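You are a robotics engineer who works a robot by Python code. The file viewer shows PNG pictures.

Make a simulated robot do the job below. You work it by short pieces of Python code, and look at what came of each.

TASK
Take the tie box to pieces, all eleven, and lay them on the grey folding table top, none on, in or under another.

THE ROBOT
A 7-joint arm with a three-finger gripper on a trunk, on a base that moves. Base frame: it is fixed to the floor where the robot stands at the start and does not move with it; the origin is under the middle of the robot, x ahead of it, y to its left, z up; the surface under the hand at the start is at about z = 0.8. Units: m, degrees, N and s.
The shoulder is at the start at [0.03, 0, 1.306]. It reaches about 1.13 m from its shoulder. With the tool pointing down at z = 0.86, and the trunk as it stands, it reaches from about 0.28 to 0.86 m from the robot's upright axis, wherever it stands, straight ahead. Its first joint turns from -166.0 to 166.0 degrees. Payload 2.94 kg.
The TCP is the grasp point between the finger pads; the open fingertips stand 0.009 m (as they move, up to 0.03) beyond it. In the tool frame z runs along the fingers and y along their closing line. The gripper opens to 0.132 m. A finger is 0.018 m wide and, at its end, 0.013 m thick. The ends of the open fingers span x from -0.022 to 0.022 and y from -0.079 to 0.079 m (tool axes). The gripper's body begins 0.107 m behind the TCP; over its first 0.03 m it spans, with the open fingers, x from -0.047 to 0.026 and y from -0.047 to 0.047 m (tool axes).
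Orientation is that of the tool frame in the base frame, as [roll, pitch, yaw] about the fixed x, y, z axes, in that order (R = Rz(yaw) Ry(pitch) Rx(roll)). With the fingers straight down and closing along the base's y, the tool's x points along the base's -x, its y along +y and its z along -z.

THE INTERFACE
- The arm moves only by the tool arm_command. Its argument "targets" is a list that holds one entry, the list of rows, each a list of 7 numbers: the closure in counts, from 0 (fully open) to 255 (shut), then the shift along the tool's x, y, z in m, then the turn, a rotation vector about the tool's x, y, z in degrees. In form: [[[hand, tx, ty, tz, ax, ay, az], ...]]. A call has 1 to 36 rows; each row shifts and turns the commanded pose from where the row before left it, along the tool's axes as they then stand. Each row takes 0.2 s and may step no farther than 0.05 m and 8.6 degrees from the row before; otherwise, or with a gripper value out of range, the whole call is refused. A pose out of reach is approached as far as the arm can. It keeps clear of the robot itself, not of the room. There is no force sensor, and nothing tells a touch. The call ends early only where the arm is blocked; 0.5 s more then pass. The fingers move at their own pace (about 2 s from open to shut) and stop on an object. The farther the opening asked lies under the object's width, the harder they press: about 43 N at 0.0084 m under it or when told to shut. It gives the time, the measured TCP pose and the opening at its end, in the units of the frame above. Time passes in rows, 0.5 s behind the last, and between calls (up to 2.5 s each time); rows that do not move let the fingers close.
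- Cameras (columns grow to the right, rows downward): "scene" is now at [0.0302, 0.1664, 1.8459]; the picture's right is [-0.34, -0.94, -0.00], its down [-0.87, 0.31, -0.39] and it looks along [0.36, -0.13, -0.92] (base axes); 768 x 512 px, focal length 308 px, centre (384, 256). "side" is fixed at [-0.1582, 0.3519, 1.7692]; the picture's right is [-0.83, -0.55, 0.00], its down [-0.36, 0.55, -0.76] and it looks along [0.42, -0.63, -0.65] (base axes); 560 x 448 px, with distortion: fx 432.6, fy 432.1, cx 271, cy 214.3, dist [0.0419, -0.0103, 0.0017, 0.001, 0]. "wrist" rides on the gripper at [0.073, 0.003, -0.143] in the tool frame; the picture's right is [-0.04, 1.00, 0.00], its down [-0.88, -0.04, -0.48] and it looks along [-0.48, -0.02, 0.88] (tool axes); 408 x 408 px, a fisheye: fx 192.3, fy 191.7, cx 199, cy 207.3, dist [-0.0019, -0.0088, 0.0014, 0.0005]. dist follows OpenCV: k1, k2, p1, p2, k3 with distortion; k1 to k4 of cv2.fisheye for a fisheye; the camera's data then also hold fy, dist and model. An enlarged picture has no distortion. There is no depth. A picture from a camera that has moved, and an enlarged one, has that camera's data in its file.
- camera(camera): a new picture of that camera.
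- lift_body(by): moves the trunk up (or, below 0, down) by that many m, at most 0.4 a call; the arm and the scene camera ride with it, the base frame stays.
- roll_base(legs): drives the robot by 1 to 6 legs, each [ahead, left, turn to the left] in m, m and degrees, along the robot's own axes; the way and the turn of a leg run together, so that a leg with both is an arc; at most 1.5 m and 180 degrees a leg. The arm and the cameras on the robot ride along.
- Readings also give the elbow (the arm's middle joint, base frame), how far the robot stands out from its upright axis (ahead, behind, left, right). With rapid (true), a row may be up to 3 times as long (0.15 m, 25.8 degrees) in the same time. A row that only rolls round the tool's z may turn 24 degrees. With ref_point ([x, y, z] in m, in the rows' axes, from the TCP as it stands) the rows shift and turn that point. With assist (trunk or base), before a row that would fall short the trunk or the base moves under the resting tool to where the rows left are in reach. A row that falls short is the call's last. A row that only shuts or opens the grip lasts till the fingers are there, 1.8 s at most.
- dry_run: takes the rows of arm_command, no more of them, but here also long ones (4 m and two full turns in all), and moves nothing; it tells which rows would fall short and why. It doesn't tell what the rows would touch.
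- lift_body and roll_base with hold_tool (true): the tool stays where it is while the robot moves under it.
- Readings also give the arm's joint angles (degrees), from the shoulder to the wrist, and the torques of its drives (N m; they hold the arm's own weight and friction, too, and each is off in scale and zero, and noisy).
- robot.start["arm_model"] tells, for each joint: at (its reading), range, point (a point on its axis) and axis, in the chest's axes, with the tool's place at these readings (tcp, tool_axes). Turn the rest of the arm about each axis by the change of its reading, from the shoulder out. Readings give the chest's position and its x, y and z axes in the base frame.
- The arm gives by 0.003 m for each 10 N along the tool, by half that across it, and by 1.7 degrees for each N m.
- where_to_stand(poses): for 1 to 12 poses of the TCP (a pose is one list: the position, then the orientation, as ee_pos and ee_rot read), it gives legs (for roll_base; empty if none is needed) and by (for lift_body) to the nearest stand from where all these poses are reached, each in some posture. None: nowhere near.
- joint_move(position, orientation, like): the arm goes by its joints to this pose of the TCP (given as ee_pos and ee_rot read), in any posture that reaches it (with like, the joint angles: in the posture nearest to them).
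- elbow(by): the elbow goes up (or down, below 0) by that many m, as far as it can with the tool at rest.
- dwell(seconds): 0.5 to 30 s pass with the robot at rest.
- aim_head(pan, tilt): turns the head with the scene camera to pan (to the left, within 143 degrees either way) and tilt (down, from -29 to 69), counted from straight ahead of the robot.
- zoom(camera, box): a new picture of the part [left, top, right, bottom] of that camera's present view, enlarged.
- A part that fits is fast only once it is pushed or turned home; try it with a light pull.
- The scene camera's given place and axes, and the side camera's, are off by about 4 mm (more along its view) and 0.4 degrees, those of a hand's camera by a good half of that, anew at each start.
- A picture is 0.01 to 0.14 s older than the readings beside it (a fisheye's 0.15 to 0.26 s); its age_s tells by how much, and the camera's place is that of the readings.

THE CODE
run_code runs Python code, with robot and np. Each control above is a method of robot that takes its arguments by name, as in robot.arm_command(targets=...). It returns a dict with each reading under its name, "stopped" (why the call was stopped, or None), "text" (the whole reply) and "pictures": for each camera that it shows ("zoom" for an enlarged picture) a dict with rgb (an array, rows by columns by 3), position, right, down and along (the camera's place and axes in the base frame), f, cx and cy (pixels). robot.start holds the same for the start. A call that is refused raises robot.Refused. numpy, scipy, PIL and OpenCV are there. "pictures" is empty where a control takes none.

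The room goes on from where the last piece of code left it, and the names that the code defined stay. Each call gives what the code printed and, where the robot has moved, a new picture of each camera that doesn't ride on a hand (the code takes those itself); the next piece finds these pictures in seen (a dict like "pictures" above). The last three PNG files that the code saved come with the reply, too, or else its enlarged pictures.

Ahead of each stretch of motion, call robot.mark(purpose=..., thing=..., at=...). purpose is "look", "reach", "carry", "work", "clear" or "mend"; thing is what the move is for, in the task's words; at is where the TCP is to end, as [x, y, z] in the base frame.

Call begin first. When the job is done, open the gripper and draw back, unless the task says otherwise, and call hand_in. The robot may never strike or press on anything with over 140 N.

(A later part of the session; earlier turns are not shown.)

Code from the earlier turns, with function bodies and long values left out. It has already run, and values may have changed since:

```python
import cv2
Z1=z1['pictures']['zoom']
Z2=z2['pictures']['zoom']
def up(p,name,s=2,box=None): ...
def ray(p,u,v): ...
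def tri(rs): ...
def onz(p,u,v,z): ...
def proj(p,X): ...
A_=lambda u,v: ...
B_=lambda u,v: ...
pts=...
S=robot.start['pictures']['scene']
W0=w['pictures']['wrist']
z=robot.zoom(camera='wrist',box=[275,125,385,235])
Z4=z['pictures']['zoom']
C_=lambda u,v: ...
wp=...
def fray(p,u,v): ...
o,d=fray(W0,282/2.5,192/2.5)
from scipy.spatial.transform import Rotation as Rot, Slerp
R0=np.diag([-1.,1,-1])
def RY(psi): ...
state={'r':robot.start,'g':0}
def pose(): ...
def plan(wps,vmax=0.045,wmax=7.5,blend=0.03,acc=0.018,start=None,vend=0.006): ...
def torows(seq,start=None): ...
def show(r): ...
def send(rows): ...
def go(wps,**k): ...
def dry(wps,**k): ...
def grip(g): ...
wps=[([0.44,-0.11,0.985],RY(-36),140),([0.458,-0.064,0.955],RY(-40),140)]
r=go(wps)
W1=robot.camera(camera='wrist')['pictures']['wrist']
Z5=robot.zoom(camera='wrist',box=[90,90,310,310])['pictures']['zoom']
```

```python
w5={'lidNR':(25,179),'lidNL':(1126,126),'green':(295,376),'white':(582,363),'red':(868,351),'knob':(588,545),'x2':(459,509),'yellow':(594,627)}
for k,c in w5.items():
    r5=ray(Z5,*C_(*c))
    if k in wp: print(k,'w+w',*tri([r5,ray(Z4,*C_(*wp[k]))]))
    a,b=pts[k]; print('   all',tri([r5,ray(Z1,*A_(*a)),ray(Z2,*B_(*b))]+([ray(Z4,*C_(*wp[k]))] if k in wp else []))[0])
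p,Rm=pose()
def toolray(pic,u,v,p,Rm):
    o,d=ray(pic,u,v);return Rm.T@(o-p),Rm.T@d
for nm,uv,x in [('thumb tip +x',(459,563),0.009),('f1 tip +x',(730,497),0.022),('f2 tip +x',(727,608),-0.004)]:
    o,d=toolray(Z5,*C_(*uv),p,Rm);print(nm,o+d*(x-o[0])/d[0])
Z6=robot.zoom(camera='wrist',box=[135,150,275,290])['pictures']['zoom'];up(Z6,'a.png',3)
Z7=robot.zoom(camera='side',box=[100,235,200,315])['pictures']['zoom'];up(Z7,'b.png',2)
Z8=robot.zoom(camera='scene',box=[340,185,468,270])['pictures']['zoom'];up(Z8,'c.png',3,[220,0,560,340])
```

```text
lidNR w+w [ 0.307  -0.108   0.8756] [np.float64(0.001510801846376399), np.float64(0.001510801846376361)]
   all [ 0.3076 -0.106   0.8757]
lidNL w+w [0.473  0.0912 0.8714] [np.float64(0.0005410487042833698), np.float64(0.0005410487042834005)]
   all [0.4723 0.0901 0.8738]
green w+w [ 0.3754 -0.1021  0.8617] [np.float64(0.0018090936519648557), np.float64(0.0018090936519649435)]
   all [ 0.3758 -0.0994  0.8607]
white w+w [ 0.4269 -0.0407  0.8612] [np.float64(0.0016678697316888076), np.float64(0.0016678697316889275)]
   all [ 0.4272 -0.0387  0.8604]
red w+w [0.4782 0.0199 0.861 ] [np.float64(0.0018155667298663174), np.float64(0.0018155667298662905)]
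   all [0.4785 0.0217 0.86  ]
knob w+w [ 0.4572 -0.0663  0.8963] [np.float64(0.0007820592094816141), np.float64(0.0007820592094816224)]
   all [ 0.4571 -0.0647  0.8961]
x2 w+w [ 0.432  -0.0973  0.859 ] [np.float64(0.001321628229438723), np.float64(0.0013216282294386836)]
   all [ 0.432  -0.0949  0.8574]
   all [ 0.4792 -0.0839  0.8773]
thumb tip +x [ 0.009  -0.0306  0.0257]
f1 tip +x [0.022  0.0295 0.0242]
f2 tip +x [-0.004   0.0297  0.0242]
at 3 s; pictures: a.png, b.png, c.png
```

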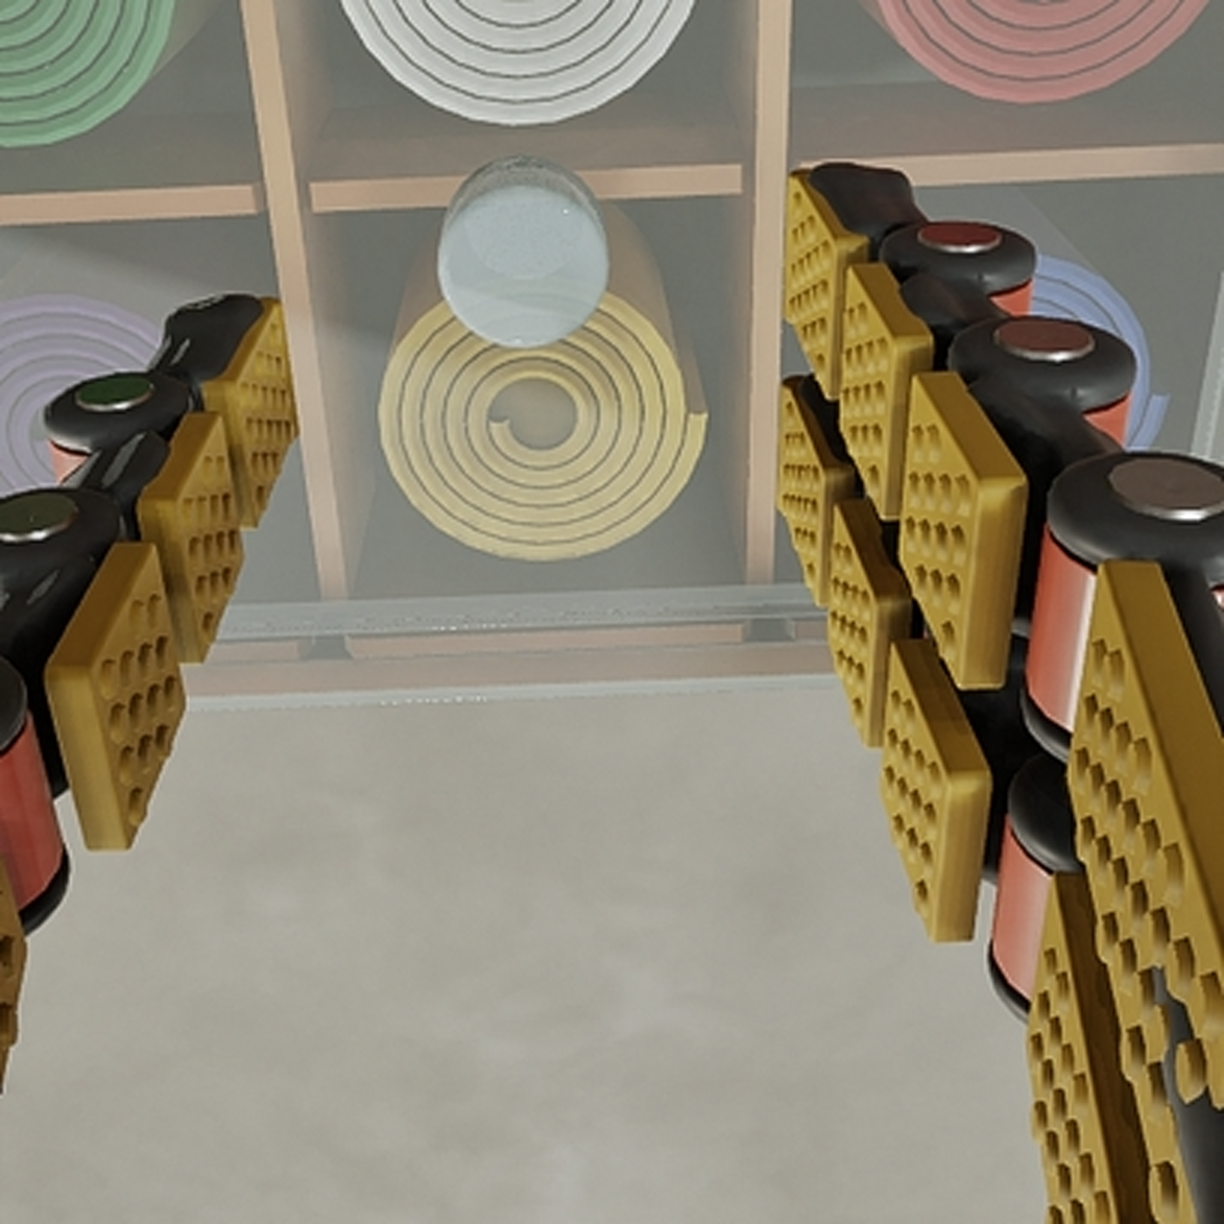

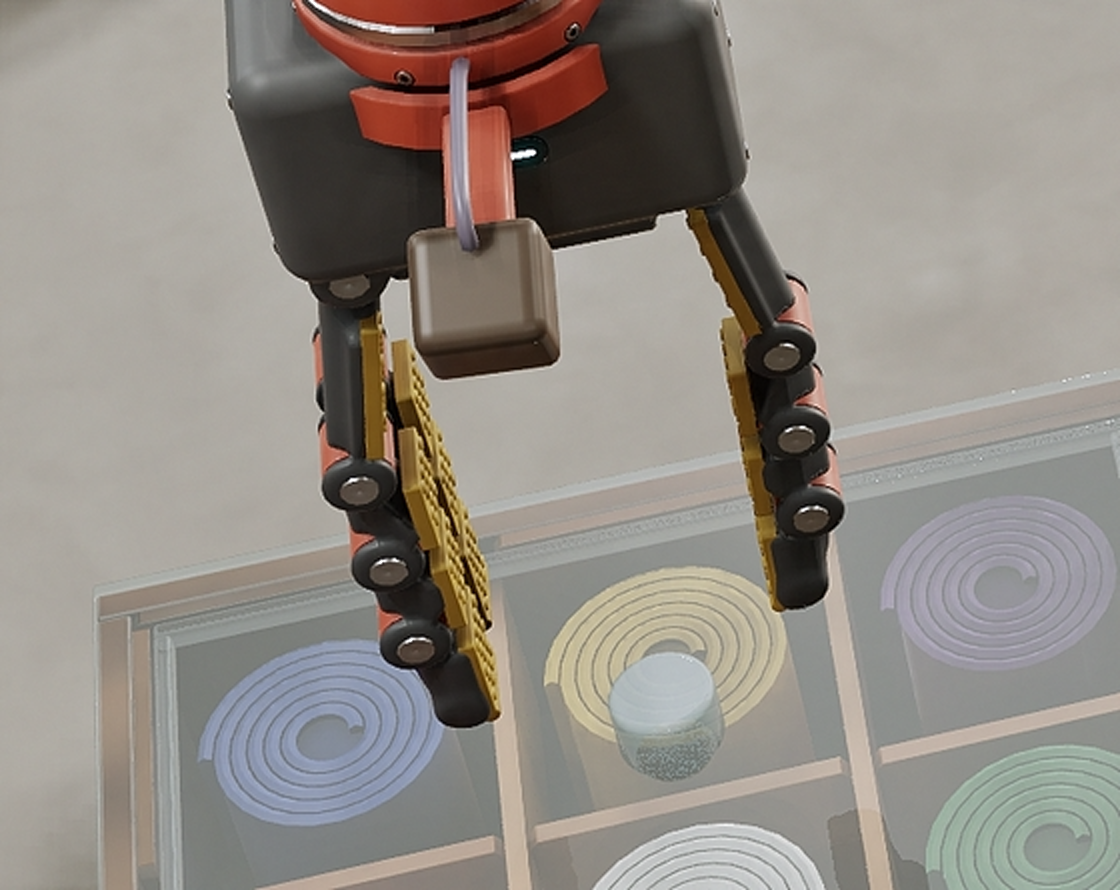

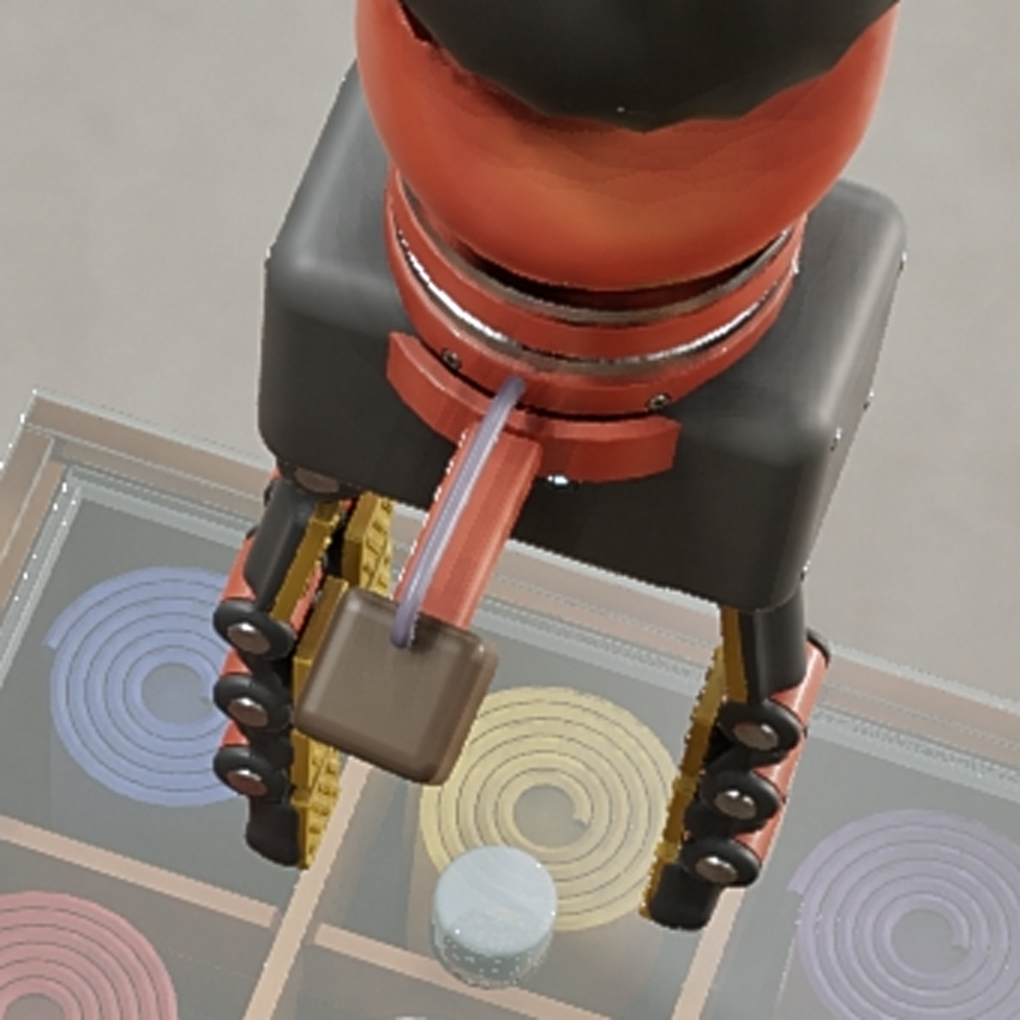

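```python
kn=onz(Z5,*C_(588,545),0.896);print(kn)
kn=np.array([0.4573,-0.0658,0.909])
robot.mark(purpose='reach',thing='tie box lid',at=kn.tolist())
go([(kn,RY(-40),175,0.02)])
r=grip(235)
Zk=robot.zoom(camera='wrist',box=[135,130,275,270])['pictures']['zoom'];up(Zk,'a.png',2)
Z7=robot.zoom(camera='side',box=[100,255,200,335])['pictures']['zoom'];up(Z7,'b.png',2)
```

```text
[ 0.4565 -0.0662  0.896 ]
3 rows
t 4.4 pos [0.4579, -0.0655, 0.9093] rot [-180.0, -0.1, 140.0] w 0.0416 stop None q [8.8, 14.7, 54.4, 95.8, 0.2, 14.8, 30.9] tau [-0.49, -28.56, -20.38, -4.84, 0.22, -0.25, -0.17]
t 5.5 pos [0.4576, -0.0657, 0.9089] rot [-179.9, 0.0, 140.0] w 0.0233 stop None q [8.9, 14.8, 54.4, 95.8, 0.1, 14.8, 31.1] tau [-0.22, -28.07, -20.77, -5.63, 0.18, 0.0, -0.07]
at 6 s; pictures: scene, side, a.png, b.png
```

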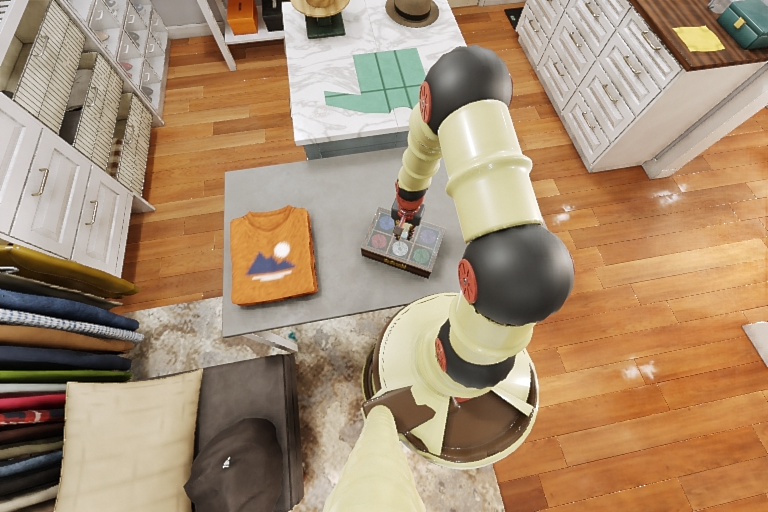

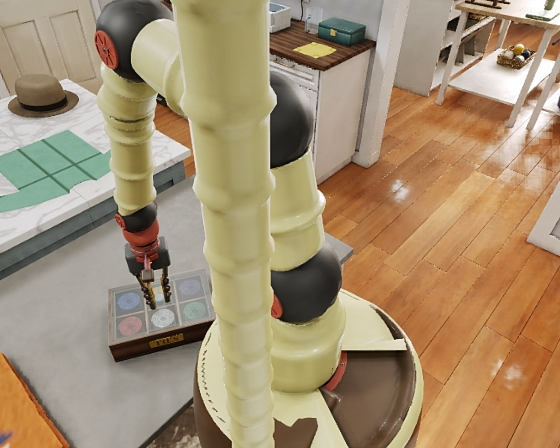

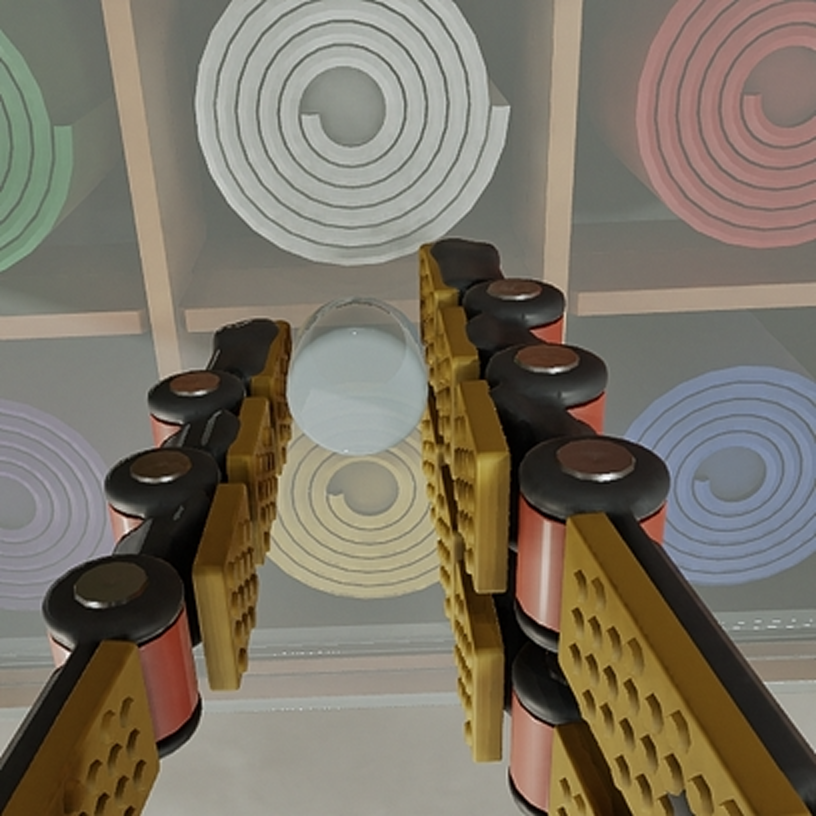

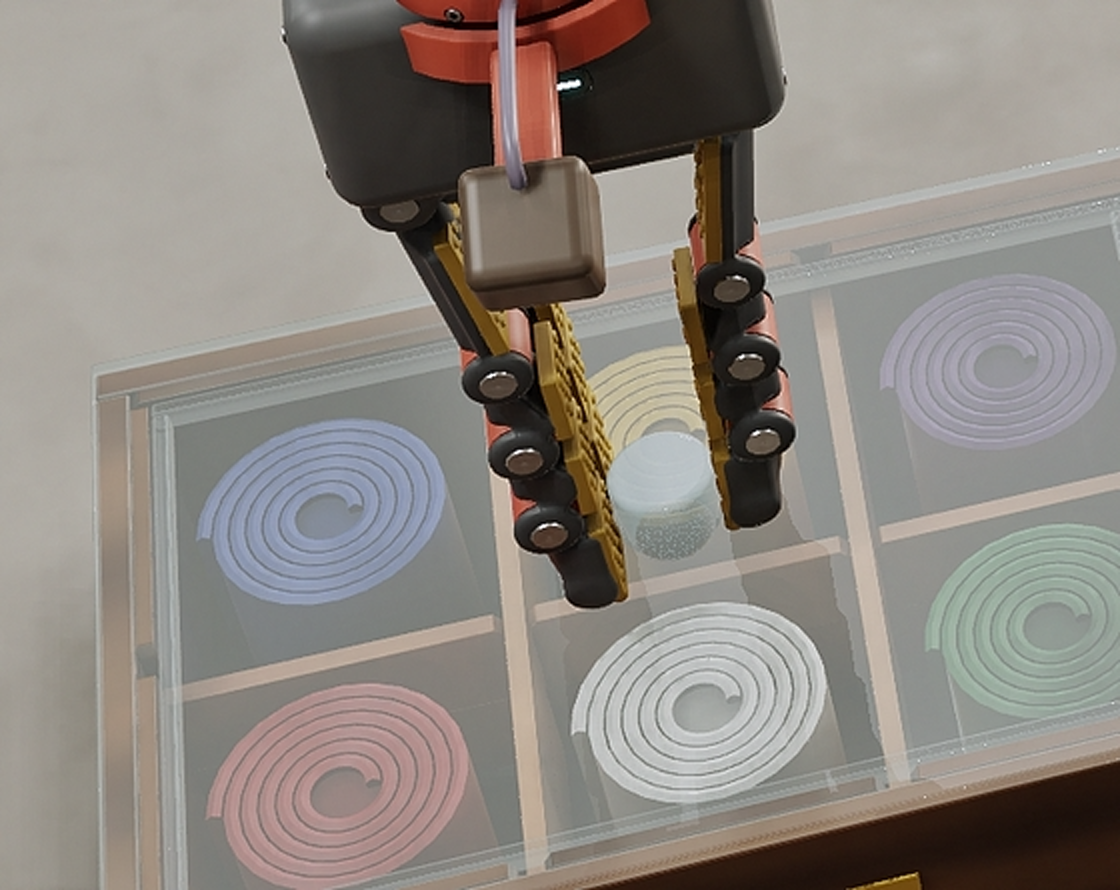

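```python
robot.mark(purpose='carry',thing='tie box lid',at=[0.76,0.03,0.843])
go([(kn+[0,0,0.04],RY(-40),235,0.015)])
Z7=robot.zoom(camera='side',box=[95,245,225,370])['pictures']['zoom'];up(Z7,'b.png',2.5)
Zl=robot.zoom(camera='wrist',box=[60,70,340,290])['pictures']['zoom'];up(Zl,'a.png',3)
```

```text
3 rows
t 6.6 pos [0.4572, -0.0647, 0.9495] rot [-179.8, 0.0, 140.1] w 0.0233 stop None q [8.7, 10.0, 52.4, 99.1, 0.0, 18.4, 31.3] tau [-0.74, -27.78, -22.08, -6.35, 0.3, -0.15, -0.23]
at 7 s; pictures: scene, side, b.png, a.png
```

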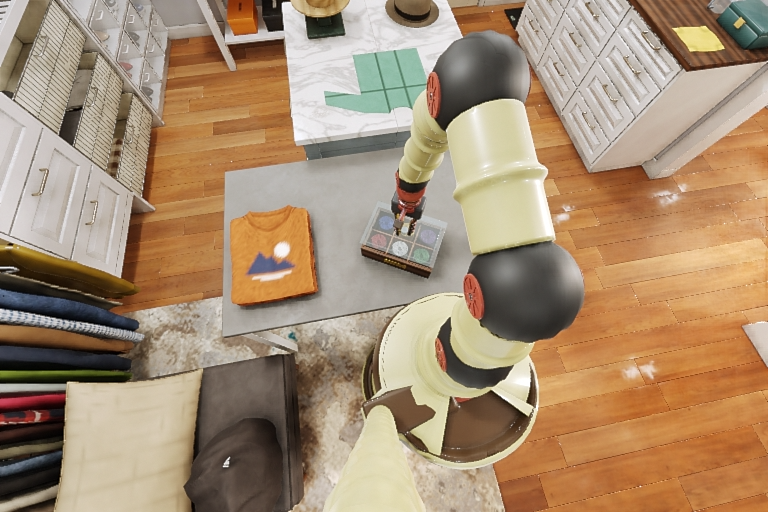

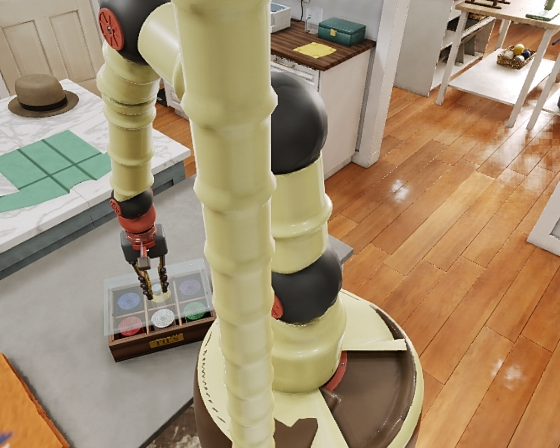

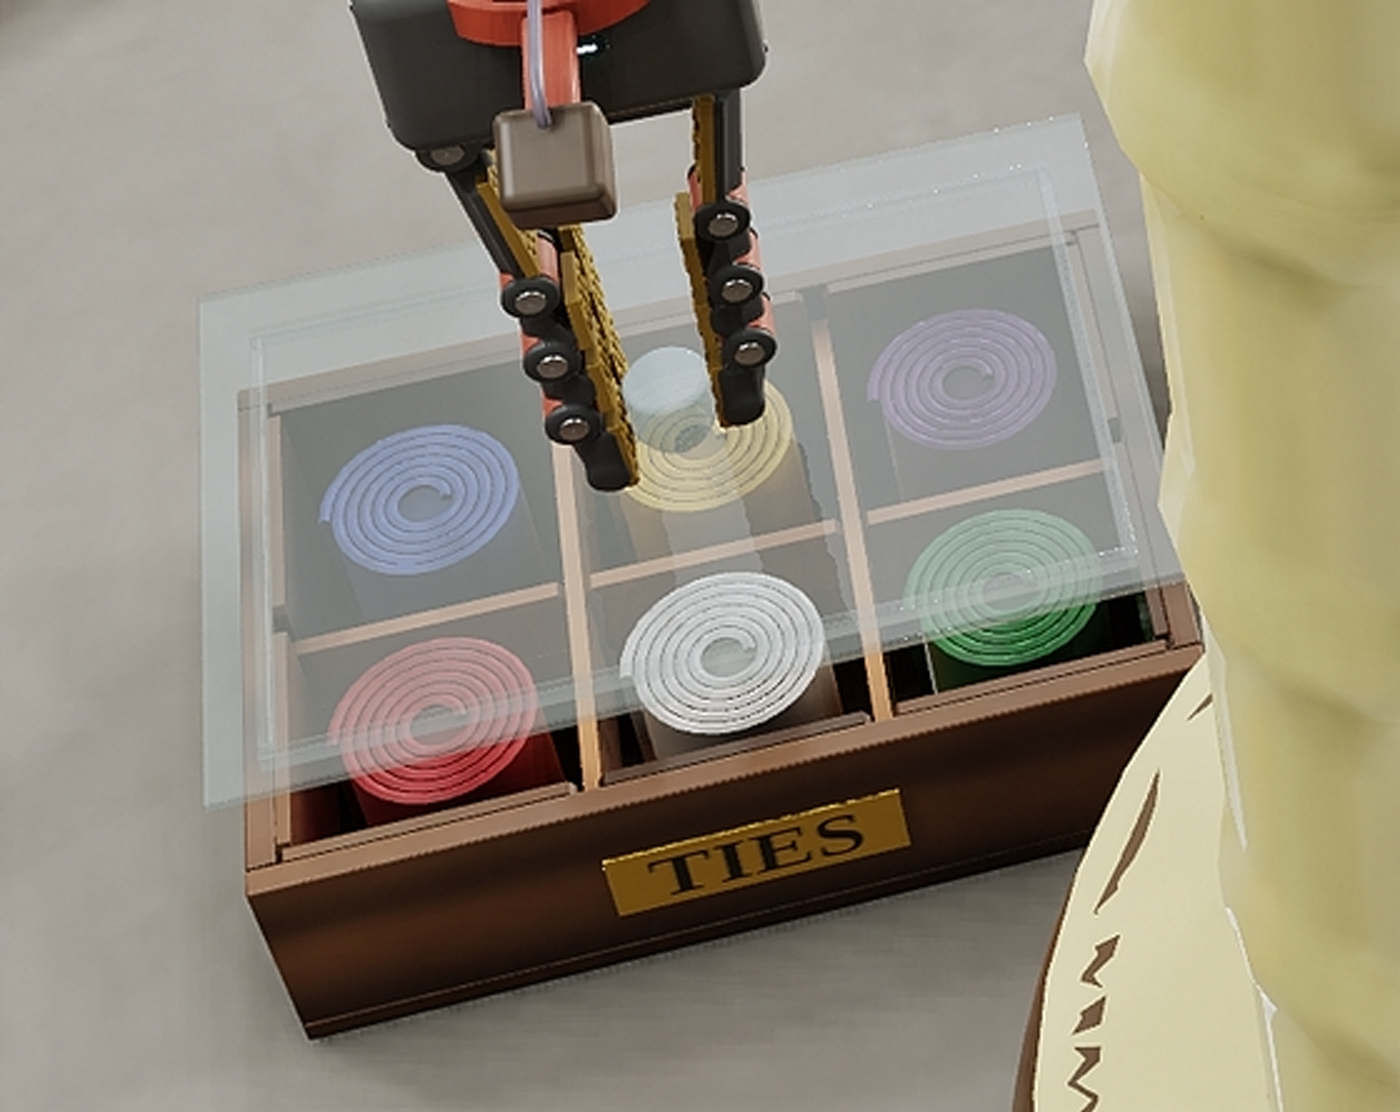

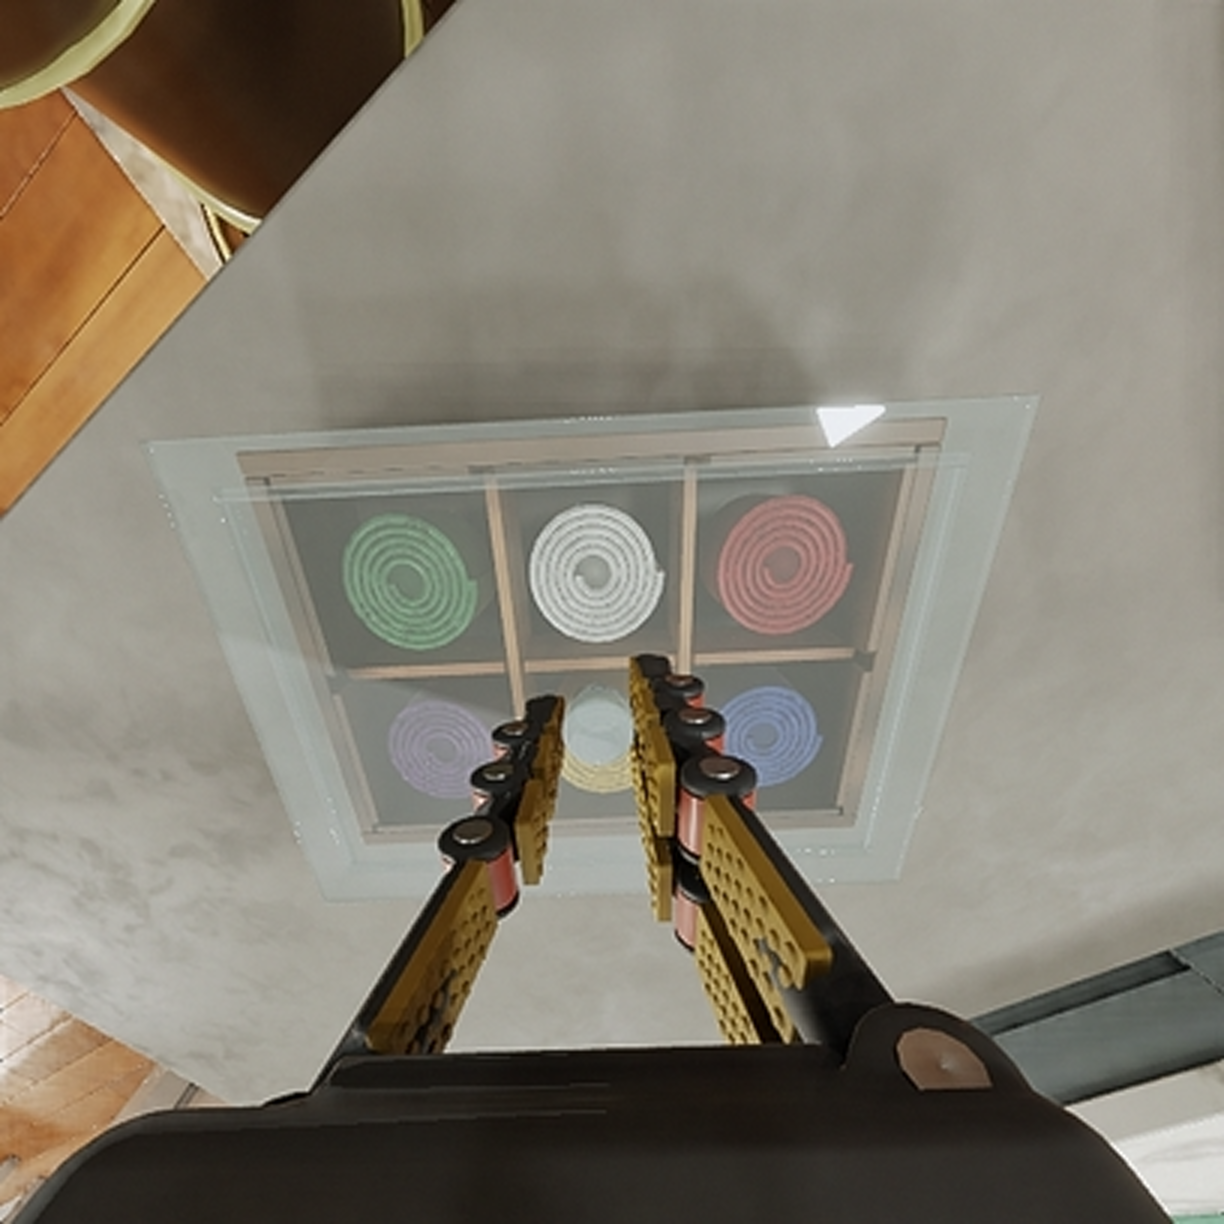

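```python
LP=np.array([0.76,0.03,0.852])
wps=[([0.74,0.025,0.95],RY(-9),235),(LP,RY(-9),235,0.03)]
dry(wps,blend=0.04)
go(wps,blend=0.04)
Z9=robot.zoom(camera='wrist',box=[60,70,340,290])['pictures']['zoom'];up(Z9,'a.png',3)
Z10=robot.zoom(camera='scene',box=[290,130,418,215])['pictures']['zoom'];up(Z10,'b.png',1.5)
ZS=robot.zoom(camera='side',box=[95,255,235,375])['pictures']['zoom'];up(ZS,'c.png',3,[50,30,490,410])
```

```text
12 rows every row is in reach
12 rows
t 9.5 pos [0.7576, 0.0309, 0.8541] rot [180.0, 0.4, 170.9] w 0.0233 stop None q [-2.3, 56.1, 30.9, 50.6, 0.2, 41.6, 11.3] tau [0.78, -50.17, -28.52, -10.77, 0.24, -0.12, -0.19]
at 10 s; pictures: scene, side, a.png, b.png, c.png
```

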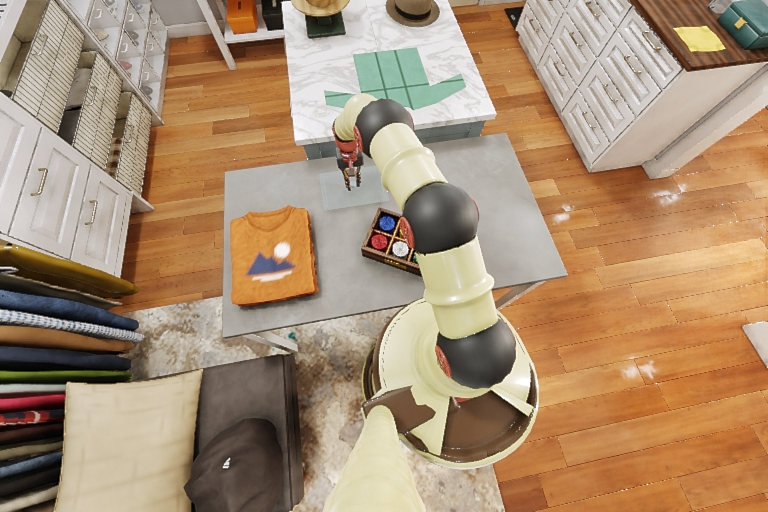

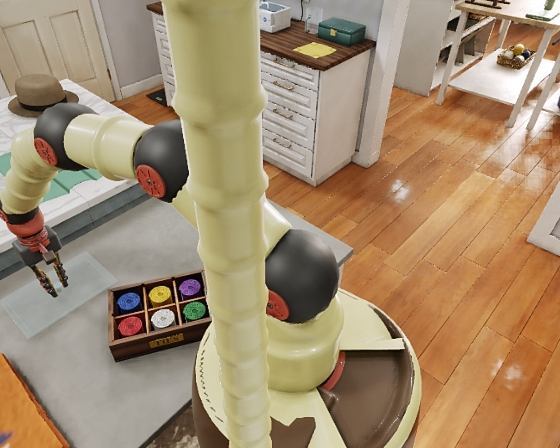

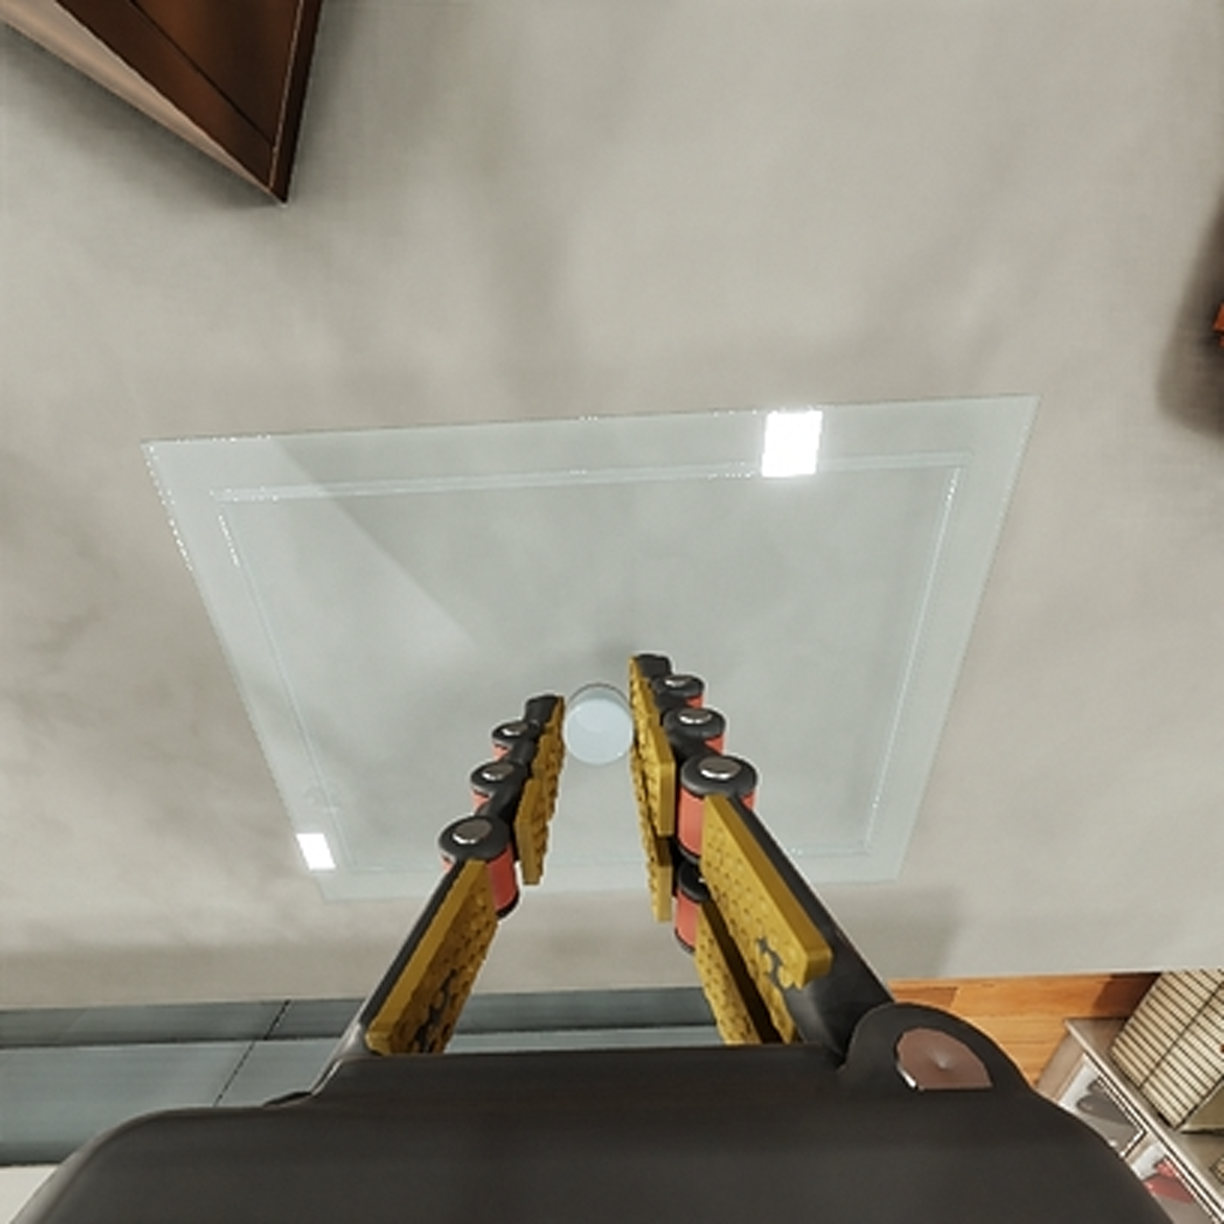

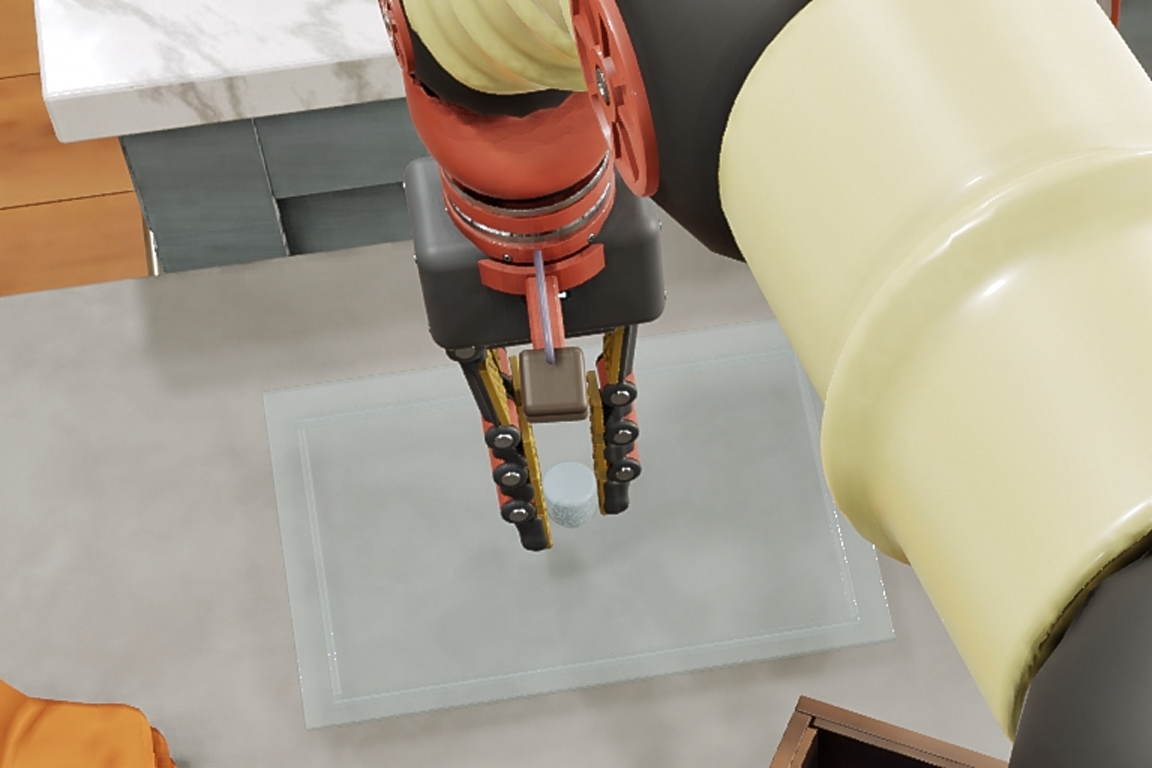

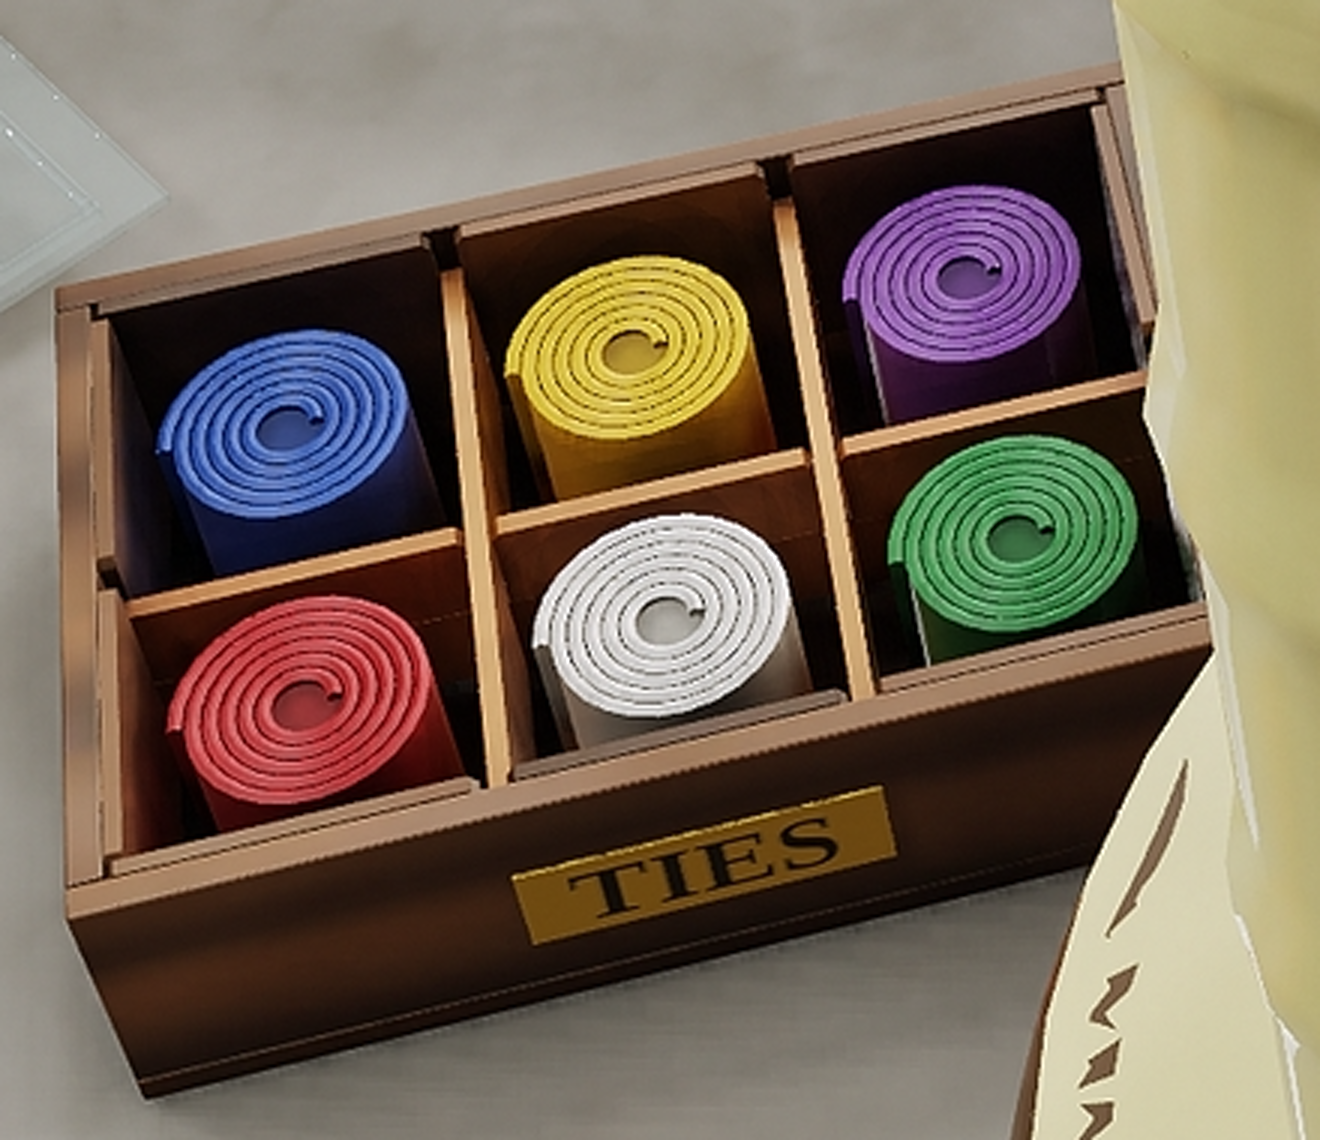

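```python
# lid corners in the tool frame while it sat on the box (Zl has same relative pose)
pl,Rl=np.array([0.4572,-0.0647,0.9495]),None
for nm,uv in {'NR':(147,441),'NL':(1039,394),'FL':(899,880),'FR':(325,899)}.items():
    print(nm,onz(Zl,*C_(*uv),0.874+0.0406))
for nm,uv in {'NR':(236,452),'NL':(946,417),'FL':(855,828),'FR':(367,843)}.items():
    print('box',nm,onz(Zl,*C_(*uv),0.870))
FL=onz(Zl,*C_(855,828),0.870)
o,d=ray(Z9,*C_(287,203)); print('top FL',tri([(o,d),ray(Zl,*C_(855,828))]))
up(Z9,'a.png',6,[50,0,150,90])
Z11=robot.zoom(camera='wrist',box=[60,30,170,140])['pictures']['zoom'];up(Z11,'b.png',3)
```

```text
NR [ 0.3039 -0.1053  0.9146]
NL [0.4703 0.0925 0.9146]
FL [ 0.6075 -0.0217  0.9146]
FR [ 0.4397 -0.2216  0.9146]
box NR [ 0.3028 -0.1072  0.87  ]
box NL [0.4709 0.0918 0.87  ]
box FL [ 0.61   -0.0239  0.87  ]
box FR [ 0.4415 -0.2222  0.87  ]
top FL (array([ 0.6259, -0.0166,  0.8486]), [np.float64(0.008591855511078243), np.float64(0.008591855511078198)])
at 10 s; pictures: a.png, b.png
```

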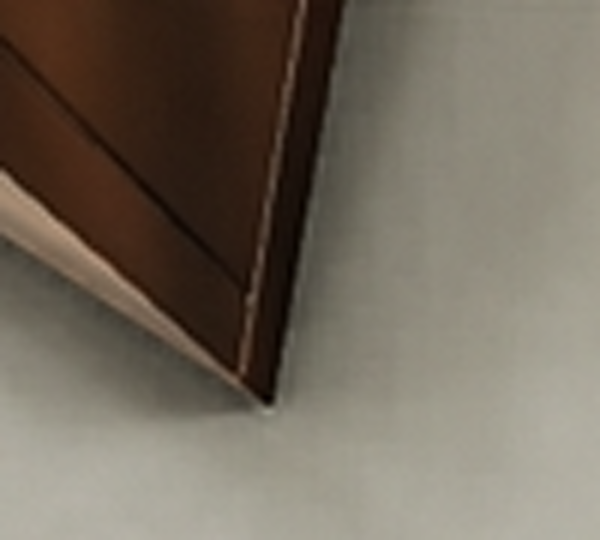

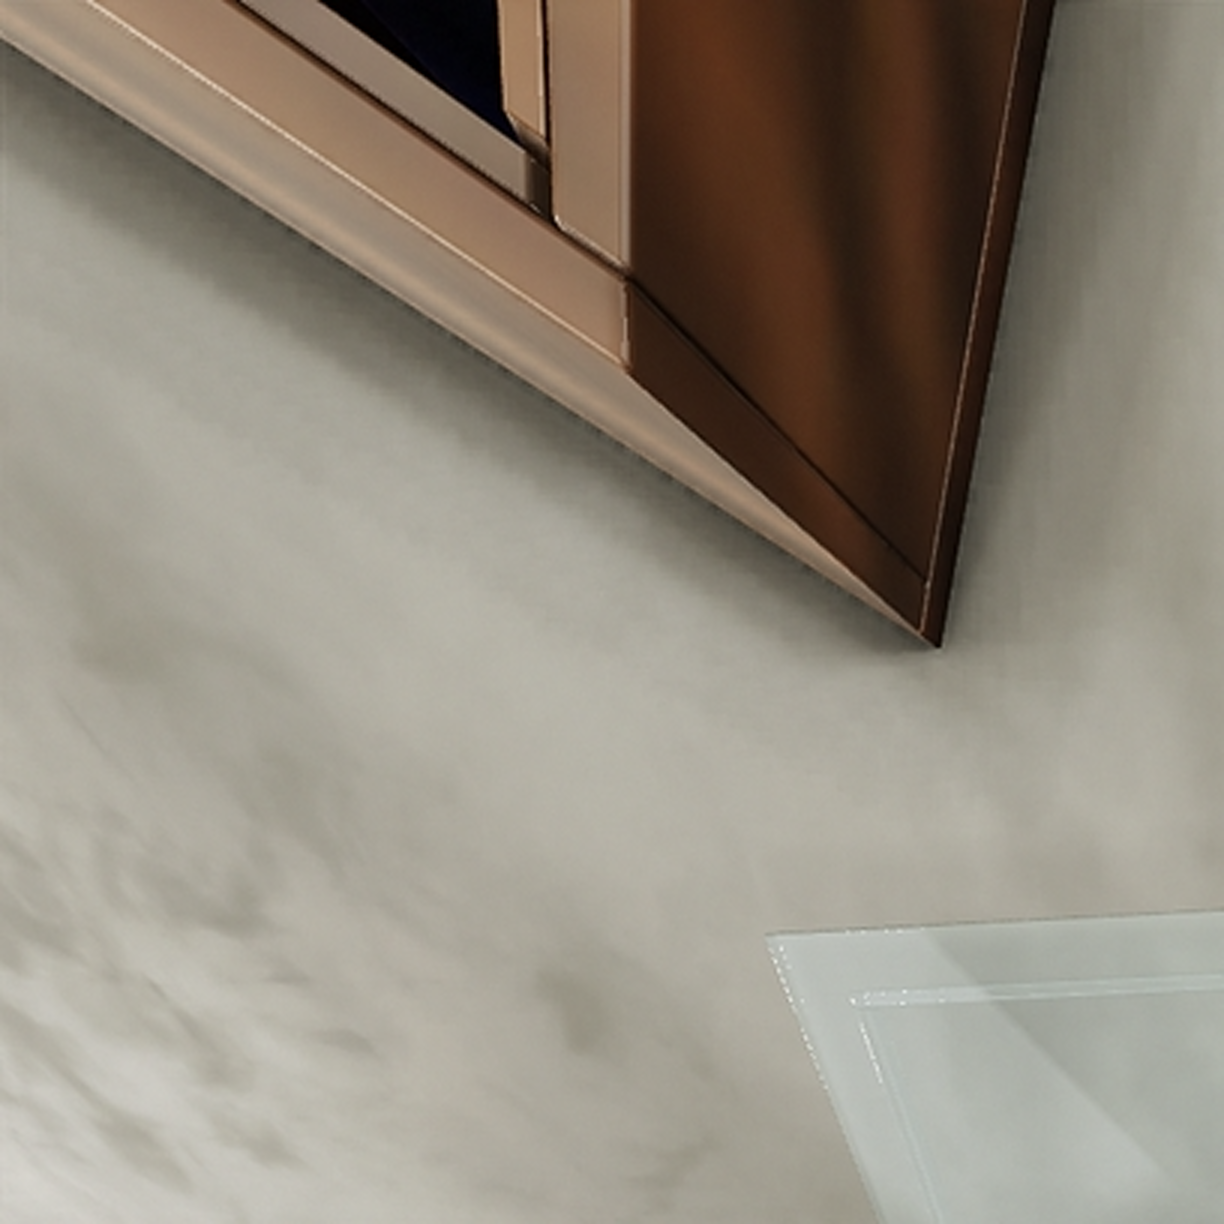

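```python
from scipy.optimize import least_squares
names=['cx','cy','yaw','a','b','z0','z1','z2','z3','z4','zk','pu','pv']
x0=dict(cx=.457,cy=-.066,yaw=50,a=.128,b=.088,z0=.797,z1=.87,z2=.874,z3=.86,z4=.857,zk=.896,pu=.079,pv=.079)
def bp(m,u,v,z):
    t=np.radians(m['yaw']);U=np.array([np.cos(t),np.sin(t),0]);V=np.array([np.sin(t),-np.cos(t),0])
    return np.array([m['cx'],m['cy'],0])+u*U+v*V+[0,0,z]   # u: to the left end, v: to the far side
def mp(m,k):
    sg={'NR':(-1,-1),'NL':(1,-1),'FL':(1,1),'FR':(-1,1)}
    if k[:3] in('lid','bot','top'):
        s=sg[k[3:]];return bp(m,s[0]*m['a'],s[1]*m['b'],{'lid':m['z2'],'bot':m['z0'],'top':m['z1']}[k[:3]])
    if k=='knob':return bp(m,0,0,m['zk'])
    if k=='x1':return bp(m,m['pu']/2,0,m['z4'])
    if k=='x2':return bp(m,-m['pu']/2,0,m['z4'])
    c=cells[k];return bp(m,c[0]*m['pu']+m.get('du',0),c[1]*m['pv']/2+m.get('dv',0),m['z3'])
cells={'blue':(1,1),'yellow':(0,1),'purple':(-1,1),'red':(1,-1),'white':(0,-1),'green':(-1,-1)}
obs=[]
for k,(a,b) in pts.items(): obs+= [('scene',Z1,A_(*a),k),('side',Z2,B_(*b),k)]
obs.append(('scene',Z1,A_(1003,1067),'botNR'))
for k,c in wp.items(): obs.append(('wrist',Z4,C_(*c),k))
obs.append(('wrist',Z4,C_(337,425),'botNR'))
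for k,c in w5.items(): obs.append(('wrist',Z5,C_(*c),k))
for nm,uv in {'NR':(236,452),'NL':(946,417),'FL':(855,828),'FR':(367,843)}.items(): obs.append(('wrist',Zl,C_(*uv),'top'+nm))
obs+=[('wrist',Z11,C_(628,369),'topFL'),('wrist',Z11,C_(941,648),'botFL'),('side',ZS,B_(55,290),'topFL'),('side',ZS,B_(68,918),'topNL')]
D2=lambda u,v:((u+.5)/2-.5,(v+.5)/2-.5)
obs+=[('wrist',Zk,D2(343,105),'white'),('wrist',Zk,D2(366,487),'yellow'),('wrist',Zk,D2(728,473),'blue'),('wrist',Zk,D2(788,85),'red'),('wrist',Zk,D2(357,391),'knob')]
def corr(p,e):
    M=np.c_[p['right'],p['down'],p['along']];u,_,vt=np.linalg.svd(M);M=u@vt
    M2=M@Rot.from_rotvec(e[3:],degrees=True).as_matrix()
    q=dict(p);q['position']=p['position']+M@e[:3];q['right'],q['down'],q['along']=M2.T;return q
cams=['scene','side','wrist'];sig={'scene':(.005,.4),'side':(.005,.4),'wrist':(.002,.25)}
def res(x):
    m=dict(zip(names,x));E={c:x[len(names)+6*i:len(names)+6*i+6] for i,c in enumerate(cams)};r=[]
    for c,p,uv,k in obs:
        q=corr(p,E[c]);X=mp(m,k);dist=np.linalg.norm(X-q['position'])
        r+=list((proj(q,X)-uv)/q['f']*dist/0.0007)
    for c in cams: r+=list(E[c][:3]/sig[c][0])+list(E[c][3:]/sig[c][1])
    return np.array(r)
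sol=least_squares(res,np.r_[[x0[n] for n in names],np.zeros(18)],loss='soft_l1',x_scale='jac')
M=dict(zip(names,sol.x));E={c:sol.x[len(names)+6*i:len(names)+6*i+6] for i,c in enumerate(cams)}
sd=np.sqrt(np.diag(np.linalg.inv(sol.jac.T@sol.jac)))
for n,s in zip(names,sd):print(n,round(M[n],4),round(s,4))
print(E)
rr=res(sol.x)
for i,(c,p,uv,k) in enumerate(obs):
    if np.abs(rr[2*i:2*i+2]).max()>1.5:print(c,k,rr[2*i:2*i+2]*0.7)
```

```text
cx 0.4585 0.0006
cy -0.0633 0.0009
yaw 50.1545 0.1131
a 0.1276 0.0002
b 0.0879 0.0003
z0 0.8024 0.0024
z1 0.8737 0.0024
z2 0.8765 0.0024
z3 0.8628 0.0024
z4 0.8596 0.0024
zk 0.898 0.0024
pu 0.0791 0.0002
pv 0.079 0.0004
{'scene': array([ 0.0026,  0.    , -0.0026,  0.1742,  0.1679, -0.2229]), 'side': array([-0.0016,  0.0017, -0.0028,  0.0141, -0.1833, -0.0452]), 'wrist': array([0.002 , 0.0011, 0.0014, 0.1192, 0.306 , 0.0381])}
wrist lidNL [0.3543 1.6806]
wrist red [-0.0819 -1.4962]
wrist lidNL [-0.0069 -1.6501]
wrist x2 [ 0.1411 -1.0638]
wrist yellow [ 0.7699 -1.324 ]
wrist topNR [0.3727 2.4173]
wrist topFL [-0.7055 -1.1172]
wrist topFR [-1.1591  1.3357]
wrist white [0.3534 1.4128]
wrist red [-0.6106  1.2954]
at 10 s; pictures: none, as the robot has not moved
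```

```python
p,_=pose()
r=go([([p[0],p[1],0.8422],RY(-9),235,0.006)])
Z12=robot.zoom(camera='wrist',box=[60,70,340,290])['pictures']['zoom'];up(Z12,'a.png',2)
```

```text
2 rows
t 10.4 pos [0.7593, 0.0281, 0.8435] rot [180.0, 0.0, 170.8] w 0.0233 stop None q [-2.2, 58.0, 30.4, 49.3, 0.1, 41.9, 11.2] tau [-0.93, -45.94, -26.16, -11.04, 0.12, -0.25, -0.09]
at 10 s; pictures: scene, side, a.png
```

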